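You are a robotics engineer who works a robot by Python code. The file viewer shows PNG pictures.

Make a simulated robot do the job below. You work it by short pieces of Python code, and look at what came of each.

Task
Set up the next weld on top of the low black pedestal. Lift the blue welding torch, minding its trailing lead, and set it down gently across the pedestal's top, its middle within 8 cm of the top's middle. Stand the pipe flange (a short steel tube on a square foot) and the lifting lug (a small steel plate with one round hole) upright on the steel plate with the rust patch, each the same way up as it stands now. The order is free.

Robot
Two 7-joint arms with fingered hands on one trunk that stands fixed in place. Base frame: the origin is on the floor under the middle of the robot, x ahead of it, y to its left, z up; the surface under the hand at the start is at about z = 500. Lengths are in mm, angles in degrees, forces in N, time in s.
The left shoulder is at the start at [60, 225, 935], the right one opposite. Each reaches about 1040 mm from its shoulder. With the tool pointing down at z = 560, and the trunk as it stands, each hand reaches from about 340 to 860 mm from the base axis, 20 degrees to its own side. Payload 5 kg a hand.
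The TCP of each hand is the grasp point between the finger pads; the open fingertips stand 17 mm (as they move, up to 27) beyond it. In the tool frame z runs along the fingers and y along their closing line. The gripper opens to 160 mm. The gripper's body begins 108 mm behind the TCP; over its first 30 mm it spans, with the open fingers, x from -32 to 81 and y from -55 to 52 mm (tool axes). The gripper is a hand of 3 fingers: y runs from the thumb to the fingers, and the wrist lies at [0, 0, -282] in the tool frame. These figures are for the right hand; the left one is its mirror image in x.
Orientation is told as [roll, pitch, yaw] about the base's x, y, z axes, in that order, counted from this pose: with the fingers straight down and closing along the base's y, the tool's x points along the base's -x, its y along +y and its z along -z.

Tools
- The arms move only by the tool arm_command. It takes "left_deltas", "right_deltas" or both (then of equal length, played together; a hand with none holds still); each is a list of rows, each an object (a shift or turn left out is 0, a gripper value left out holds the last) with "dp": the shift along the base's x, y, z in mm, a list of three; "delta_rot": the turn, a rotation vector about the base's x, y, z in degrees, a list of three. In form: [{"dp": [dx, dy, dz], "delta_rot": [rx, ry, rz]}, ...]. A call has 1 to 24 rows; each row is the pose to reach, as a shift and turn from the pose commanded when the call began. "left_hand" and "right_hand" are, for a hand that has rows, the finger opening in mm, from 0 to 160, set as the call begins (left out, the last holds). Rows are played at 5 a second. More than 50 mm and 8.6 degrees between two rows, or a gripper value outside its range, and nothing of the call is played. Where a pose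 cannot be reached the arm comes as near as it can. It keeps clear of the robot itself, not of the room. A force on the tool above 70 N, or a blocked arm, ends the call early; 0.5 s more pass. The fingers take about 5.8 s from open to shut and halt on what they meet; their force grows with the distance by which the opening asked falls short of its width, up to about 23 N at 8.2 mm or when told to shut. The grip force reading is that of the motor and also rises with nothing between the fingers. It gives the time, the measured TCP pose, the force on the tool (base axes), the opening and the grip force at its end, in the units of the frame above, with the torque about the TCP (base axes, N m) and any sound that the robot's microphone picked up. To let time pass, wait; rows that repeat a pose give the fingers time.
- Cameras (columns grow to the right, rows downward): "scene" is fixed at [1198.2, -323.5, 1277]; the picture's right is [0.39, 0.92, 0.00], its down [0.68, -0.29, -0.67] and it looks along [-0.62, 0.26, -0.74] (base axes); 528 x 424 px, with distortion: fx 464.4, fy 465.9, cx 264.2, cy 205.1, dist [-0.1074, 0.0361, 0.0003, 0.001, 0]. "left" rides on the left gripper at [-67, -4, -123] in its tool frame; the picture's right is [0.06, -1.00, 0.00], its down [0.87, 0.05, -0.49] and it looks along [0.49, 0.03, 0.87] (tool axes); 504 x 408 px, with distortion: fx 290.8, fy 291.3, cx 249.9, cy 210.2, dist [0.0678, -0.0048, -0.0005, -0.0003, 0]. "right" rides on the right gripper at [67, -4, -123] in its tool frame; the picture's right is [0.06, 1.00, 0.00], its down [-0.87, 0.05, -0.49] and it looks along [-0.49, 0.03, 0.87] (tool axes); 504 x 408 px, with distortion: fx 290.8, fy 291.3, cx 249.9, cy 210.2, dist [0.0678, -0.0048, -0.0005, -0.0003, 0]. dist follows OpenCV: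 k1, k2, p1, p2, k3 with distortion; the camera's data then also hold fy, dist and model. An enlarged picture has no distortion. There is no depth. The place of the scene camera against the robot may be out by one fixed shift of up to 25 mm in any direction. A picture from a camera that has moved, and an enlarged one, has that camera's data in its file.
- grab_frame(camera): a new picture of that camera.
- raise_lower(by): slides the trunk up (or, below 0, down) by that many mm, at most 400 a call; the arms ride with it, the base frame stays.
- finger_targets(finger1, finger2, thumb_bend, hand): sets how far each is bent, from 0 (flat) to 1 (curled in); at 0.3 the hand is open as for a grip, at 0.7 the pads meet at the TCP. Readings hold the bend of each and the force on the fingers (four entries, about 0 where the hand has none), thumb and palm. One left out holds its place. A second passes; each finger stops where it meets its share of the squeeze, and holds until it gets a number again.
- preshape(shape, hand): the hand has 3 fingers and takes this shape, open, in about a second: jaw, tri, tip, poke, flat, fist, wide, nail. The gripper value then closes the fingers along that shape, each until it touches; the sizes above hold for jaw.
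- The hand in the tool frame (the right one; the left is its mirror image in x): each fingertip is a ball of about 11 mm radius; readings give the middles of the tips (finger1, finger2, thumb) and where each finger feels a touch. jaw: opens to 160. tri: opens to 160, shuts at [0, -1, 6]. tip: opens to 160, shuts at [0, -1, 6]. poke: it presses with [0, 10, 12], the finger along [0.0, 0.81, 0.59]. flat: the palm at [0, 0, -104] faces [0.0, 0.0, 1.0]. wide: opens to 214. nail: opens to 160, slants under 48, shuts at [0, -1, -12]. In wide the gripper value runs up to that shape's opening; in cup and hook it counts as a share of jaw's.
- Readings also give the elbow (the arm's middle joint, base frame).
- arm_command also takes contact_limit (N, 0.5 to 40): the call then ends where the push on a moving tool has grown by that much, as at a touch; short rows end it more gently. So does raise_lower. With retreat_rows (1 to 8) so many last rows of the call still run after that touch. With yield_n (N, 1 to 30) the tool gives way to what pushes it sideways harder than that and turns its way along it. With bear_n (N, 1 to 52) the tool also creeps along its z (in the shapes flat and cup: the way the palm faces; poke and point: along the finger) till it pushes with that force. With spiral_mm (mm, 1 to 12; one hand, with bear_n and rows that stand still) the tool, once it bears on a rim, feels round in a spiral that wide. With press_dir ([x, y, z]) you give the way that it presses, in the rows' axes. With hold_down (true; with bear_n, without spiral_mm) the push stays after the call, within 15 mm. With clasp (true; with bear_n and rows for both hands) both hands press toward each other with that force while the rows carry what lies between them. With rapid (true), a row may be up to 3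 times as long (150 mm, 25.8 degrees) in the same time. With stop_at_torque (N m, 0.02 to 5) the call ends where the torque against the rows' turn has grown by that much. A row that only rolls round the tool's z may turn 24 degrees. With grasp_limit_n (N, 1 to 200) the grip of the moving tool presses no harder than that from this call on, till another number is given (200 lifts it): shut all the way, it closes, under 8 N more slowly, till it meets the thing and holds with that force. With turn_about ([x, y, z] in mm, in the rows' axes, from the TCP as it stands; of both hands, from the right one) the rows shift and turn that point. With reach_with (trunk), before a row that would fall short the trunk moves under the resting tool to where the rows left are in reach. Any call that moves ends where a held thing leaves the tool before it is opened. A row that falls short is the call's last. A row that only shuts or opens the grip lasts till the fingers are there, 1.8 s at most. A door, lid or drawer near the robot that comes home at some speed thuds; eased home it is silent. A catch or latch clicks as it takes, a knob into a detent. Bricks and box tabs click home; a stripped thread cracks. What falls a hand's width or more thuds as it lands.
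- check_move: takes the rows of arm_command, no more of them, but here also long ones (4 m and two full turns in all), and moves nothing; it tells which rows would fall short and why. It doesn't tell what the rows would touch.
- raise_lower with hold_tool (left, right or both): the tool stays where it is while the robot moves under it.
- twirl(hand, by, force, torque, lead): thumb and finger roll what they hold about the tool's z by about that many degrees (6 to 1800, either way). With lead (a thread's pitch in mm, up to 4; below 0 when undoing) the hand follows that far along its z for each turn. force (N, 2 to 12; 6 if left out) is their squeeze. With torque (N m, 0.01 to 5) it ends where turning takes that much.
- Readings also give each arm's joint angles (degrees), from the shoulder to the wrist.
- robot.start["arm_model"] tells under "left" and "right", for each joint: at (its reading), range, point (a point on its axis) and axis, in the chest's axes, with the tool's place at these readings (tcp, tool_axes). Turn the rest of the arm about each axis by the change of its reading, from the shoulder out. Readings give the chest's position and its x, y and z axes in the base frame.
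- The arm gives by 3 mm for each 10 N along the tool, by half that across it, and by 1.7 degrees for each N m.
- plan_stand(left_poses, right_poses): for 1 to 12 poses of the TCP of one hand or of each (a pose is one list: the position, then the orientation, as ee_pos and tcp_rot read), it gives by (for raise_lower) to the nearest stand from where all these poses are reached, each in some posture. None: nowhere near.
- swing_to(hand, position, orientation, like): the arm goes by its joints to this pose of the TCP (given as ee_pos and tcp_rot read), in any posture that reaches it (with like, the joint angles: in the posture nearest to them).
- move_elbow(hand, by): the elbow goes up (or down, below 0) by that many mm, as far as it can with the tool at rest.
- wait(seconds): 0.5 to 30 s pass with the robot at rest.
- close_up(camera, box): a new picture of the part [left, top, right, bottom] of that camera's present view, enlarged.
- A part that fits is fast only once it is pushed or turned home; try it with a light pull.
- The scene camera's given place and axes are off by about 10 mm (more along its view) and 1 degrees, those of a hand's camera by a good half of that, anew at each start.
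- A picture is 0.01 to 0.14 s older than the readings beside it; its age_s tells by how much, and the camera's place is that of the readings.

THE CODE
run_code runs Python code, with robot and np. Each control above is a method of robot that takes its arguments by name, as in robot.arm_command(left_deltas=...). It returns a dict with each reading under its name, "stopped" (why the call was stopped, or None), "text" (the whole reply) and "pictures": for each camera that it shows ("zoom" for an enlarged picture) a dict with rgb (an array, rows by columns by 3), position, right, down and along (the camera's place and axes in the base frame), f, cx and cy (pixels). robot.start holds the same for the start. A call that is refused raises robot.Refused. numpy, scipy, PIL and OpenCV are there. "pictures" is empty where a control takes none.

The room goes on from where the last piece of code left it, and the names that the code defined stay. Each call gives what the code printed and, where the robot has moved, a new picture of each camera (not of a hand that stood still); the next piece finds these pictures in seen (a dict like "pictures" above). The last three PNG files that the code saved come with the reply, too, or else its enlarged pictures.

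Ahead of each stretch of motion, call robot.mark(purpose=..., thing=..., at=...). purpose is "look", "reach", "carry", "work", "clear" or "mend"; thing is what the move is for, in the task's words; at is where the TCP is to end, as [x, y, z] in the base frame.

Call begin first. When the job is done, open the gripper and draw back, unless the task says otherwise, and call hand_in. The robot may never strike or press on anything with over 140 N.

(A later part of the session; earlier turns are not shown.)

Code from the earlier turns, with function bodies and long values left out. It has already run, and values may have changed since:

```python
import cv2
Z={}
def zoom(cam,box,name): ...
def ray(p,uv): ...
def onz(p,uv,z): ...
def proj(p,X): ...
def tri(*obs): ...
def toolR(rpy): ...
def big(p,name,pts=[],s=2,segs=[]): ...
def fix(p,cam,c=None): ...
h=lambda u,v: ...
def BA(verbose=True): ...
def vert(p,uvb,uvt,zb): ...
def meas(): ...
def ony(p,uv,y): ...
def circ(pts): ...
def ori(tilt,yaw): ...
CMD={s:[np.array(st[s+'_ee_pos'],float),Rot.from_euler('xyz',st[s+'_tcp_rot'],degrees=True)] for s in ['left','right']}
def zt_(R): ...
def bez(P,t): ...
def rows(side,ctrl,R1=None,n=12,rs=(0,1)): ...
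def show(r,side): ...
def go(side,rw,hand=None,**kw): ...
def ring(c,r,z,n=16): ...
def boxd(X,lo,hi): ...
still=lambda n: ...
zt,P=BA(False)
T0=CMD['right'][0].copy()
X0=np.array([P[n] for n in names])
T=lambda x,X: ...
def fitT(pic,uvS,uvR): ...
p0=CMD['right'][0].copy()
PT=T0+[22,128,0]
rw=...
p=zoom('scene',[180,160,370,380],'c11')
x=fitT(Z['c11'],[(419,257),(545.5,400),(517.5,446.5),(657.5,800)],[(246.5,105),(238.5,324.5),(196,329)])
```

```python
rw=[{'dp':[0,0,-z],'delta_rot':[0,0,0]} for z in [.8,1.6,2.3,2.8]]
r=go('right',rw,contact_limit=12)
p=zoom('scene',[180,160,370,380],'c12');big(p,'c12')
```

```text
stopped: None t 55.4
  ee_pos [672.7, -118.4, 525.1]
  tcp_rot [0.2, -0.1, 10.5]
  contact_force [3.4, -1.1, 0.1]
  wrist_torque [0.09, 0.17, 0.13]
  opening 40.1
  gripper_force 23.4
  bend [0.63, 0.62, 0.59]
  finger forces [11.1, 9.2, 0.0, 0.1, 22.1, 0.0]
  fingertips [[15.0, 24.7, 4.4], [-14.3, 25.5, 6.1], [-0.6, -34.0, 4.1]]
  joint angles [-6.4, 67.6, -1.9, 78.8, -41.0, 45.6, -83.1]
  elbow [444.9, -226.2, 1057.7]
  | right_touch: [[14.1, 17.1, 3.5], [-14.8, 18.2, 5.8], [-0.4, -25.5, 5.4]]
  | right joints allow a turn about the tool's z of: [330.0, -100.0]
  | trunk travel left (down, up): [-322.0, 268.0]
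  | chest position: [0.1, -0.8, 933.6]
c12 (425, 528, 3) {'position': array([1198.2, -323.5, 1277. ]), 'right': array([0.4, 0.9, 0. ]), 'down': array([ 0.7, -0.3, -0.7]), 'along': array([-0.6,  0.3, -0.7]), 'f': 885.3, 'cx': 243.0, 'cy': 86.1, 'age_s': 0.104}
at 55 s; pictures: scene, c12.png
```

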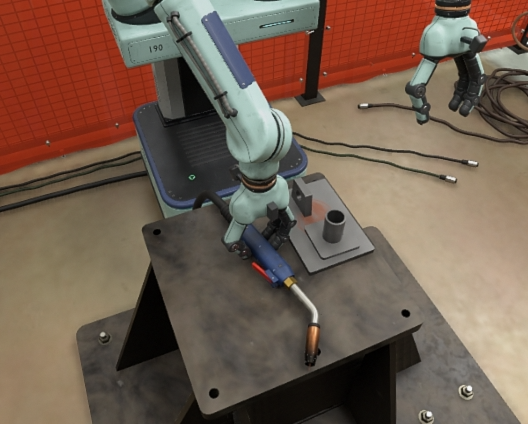

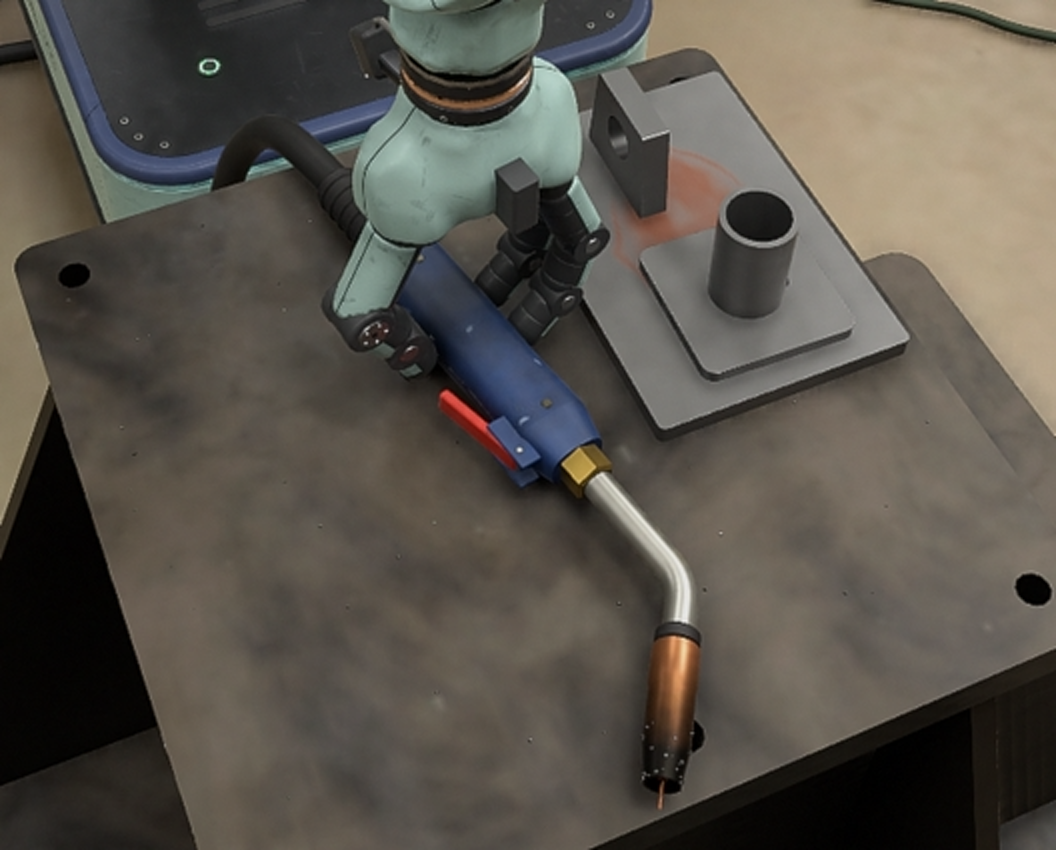

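```python
RP=np.array([660,-300,760.])
robot.mark(purpose='clear',thing='blue welding torch',at=RP.tolist())
r=go('right',still(1),hand=66)
```

```text
stopped: None t 57.8
  ee_pos [671.4, -118.5, 525.4]
  tcp_rot [0.2, 0.0, 10.5]
  contact_force [-0.1, 0.5, -0.1]
  wrist_torque [0.03, 0.01, 0.02]
  opening 65.8
  gripper_force 0.1
  bend [0.54, 0.54, 0.53]
  finger forces [0.1, 0.1, 0.0, 0.0, 0.0, 0.0]
  fingertips [[15.4, 42.9, 7.2], [-14.8, 42.0, 7.2], [0.4, -45.1, 4.8]]
  joint angles [-6.4, 67.5, -1.9, 78.8, -41.0, 45.9, -83.2]
  elbow [445.3, -225.6, 1060.5]
  | right joints allow a turn about the tool's z of: [330.0, -100.0]
  | trunk travel left (down, up): [-322.0, 268.0]
  | chest position: [-0.0, -0.8, 933.6]
at 58 s; pictures: scene, right
```

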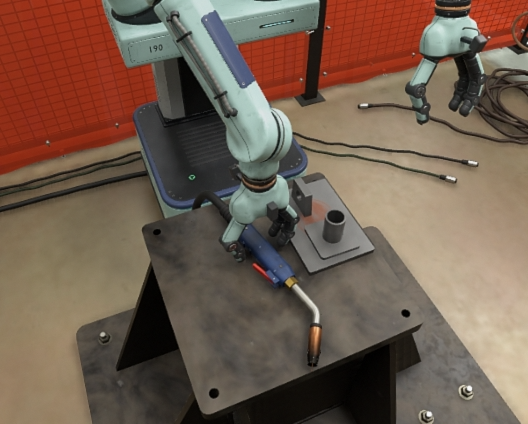

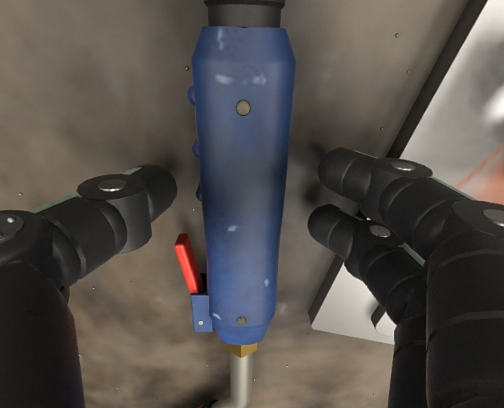

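```python
p0=CMD['right'][0].copy()
r=go('right',rows('right',[p0+[0,0,100],p0+[0,-10,200],RP],ori(0,0),13,rs=(.3,1)))
p=zoom('scene',[170,165,400,385],'c13');big(p,'c13')
```

```text
stopped: None t 61.4
  ee_pos [659.7, -299.0, 757.9]
  tcp_rot [0.0, -0.1, -0.2]
  contact_force [0.0, 0.9, 0.2]
  wrist_torque [-0.03, -0.02, 0.01]
  opening 65.3
  gripper_force 0.0
  bend [0.54, 0.54, 0.54]
  finger forces [0.0, 0.0, 0.1, 0.0, 0.1, 0.0]
  fingertips [[15.4, 42.9, 7.2], [-14.8, 42.0, 7.2], [0.4, -45.1, 4.8]]
  joint angles [1.4, 39.0, -2.8, 84.5, -40.3, 67.0, -99.6]
  elbow [344.5, -334.9, 1201.7]
  | right joints allow a turn about the tool's z of: [360.0, -80.0]
  | trunk travel left (down, up): [-322.0, 268.0]
  | chest position: [0.1, -0.8, 933.6]
c13 (425, 528, 3) {'position': array([1198.2, -323.5, 1277. ]), 'right': array([0.4, 0.9, 0. ]), 'down': array([ 0.7, -0.3, -0.7]), 'along': array([-0.6,  0.3, -0.7]), 'f': 881.5, 'cx': 223.3, 'cy': 76.5, 'age_s': 0.093}
at 61 s; pictures: scene, right, c13.png
```

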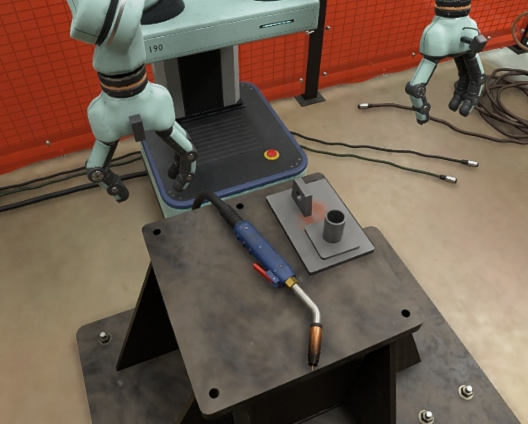

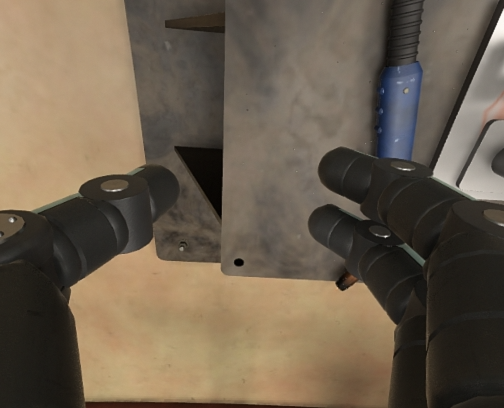

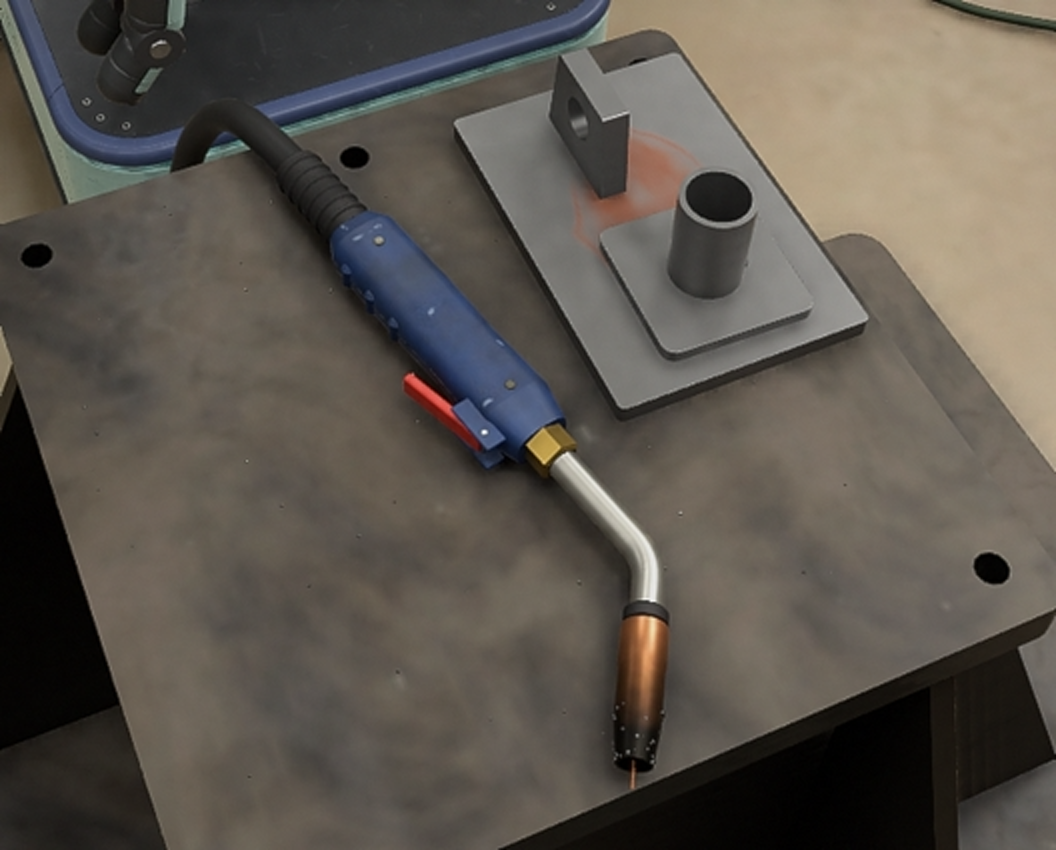

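```python
C=fix(Z['c13'],'scene');mid=(P['hFM']+P['hNM'])/2
tail=onz(C,h(294,160),517);noz=onz(C,h(633,760),517);hr=onz(C,h(352,228),517);hf=onz(C,h(540,436),517)
for n,m in [('torch',(tail+noz)/2),('handle',(hr+hf)/2)]: print(n,m,np.linalg.norm((m-mid)[:2]))
print(mid,tail,noz)
print('plate corner now',onz(C,h(621,411),511.7),'before',P['pFR'])
import time;time.sleep(2.5)
p=zoom('scene',[170,165,400,385],'c14')
g=lambda q:cv2.cvtColor(q['rgb'],cv2.COLOR_RGB2GRAY).astype(np.float32)[270:400,280:360]
print('nozzle drift px',cv2.phaseCorrelate(g(Z['c13']),g(p)))
```

```text
torch [ 736.2 -139.   517. ] 31.03107548383592
handle [ 682.3 -116.1  517. ] 42.102016640864434
[ 724.  -110.4  500.2] [ 540.8 -148.   517. ] [ 931.5 -130.   517. ]
plate corner now [763.4 -50.3 511.7] before [762.9 -49.5 512.2]
c14 (425, 528, 3) {'position': array([1198.2, -323.5, 1277. ]), 'right': array([0.4, 0.9, 0. ]), 'down': array([ 0.7, -0.3, -0.7]), 'along': array([-0.6,  0.3, -0.7]), 'f': 881.5, 'cx': 223.3, 'cy': 76.5, 'age_s': 0.093}
nozzle drift px ((0.0014427032829829045, 0.47939772351644194), 0.9936440704486988)
at 61 s; pictures: c14.png
```

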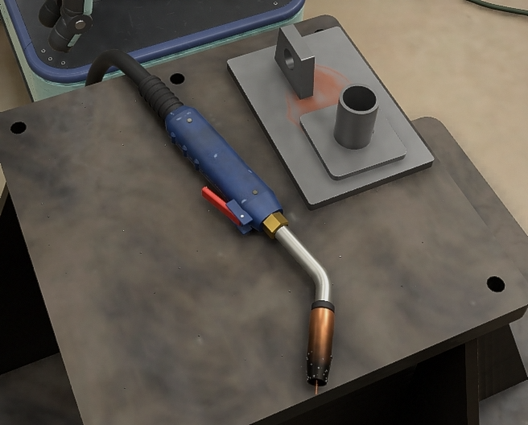

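Request:
hand_in()

```text
Handed in.
```

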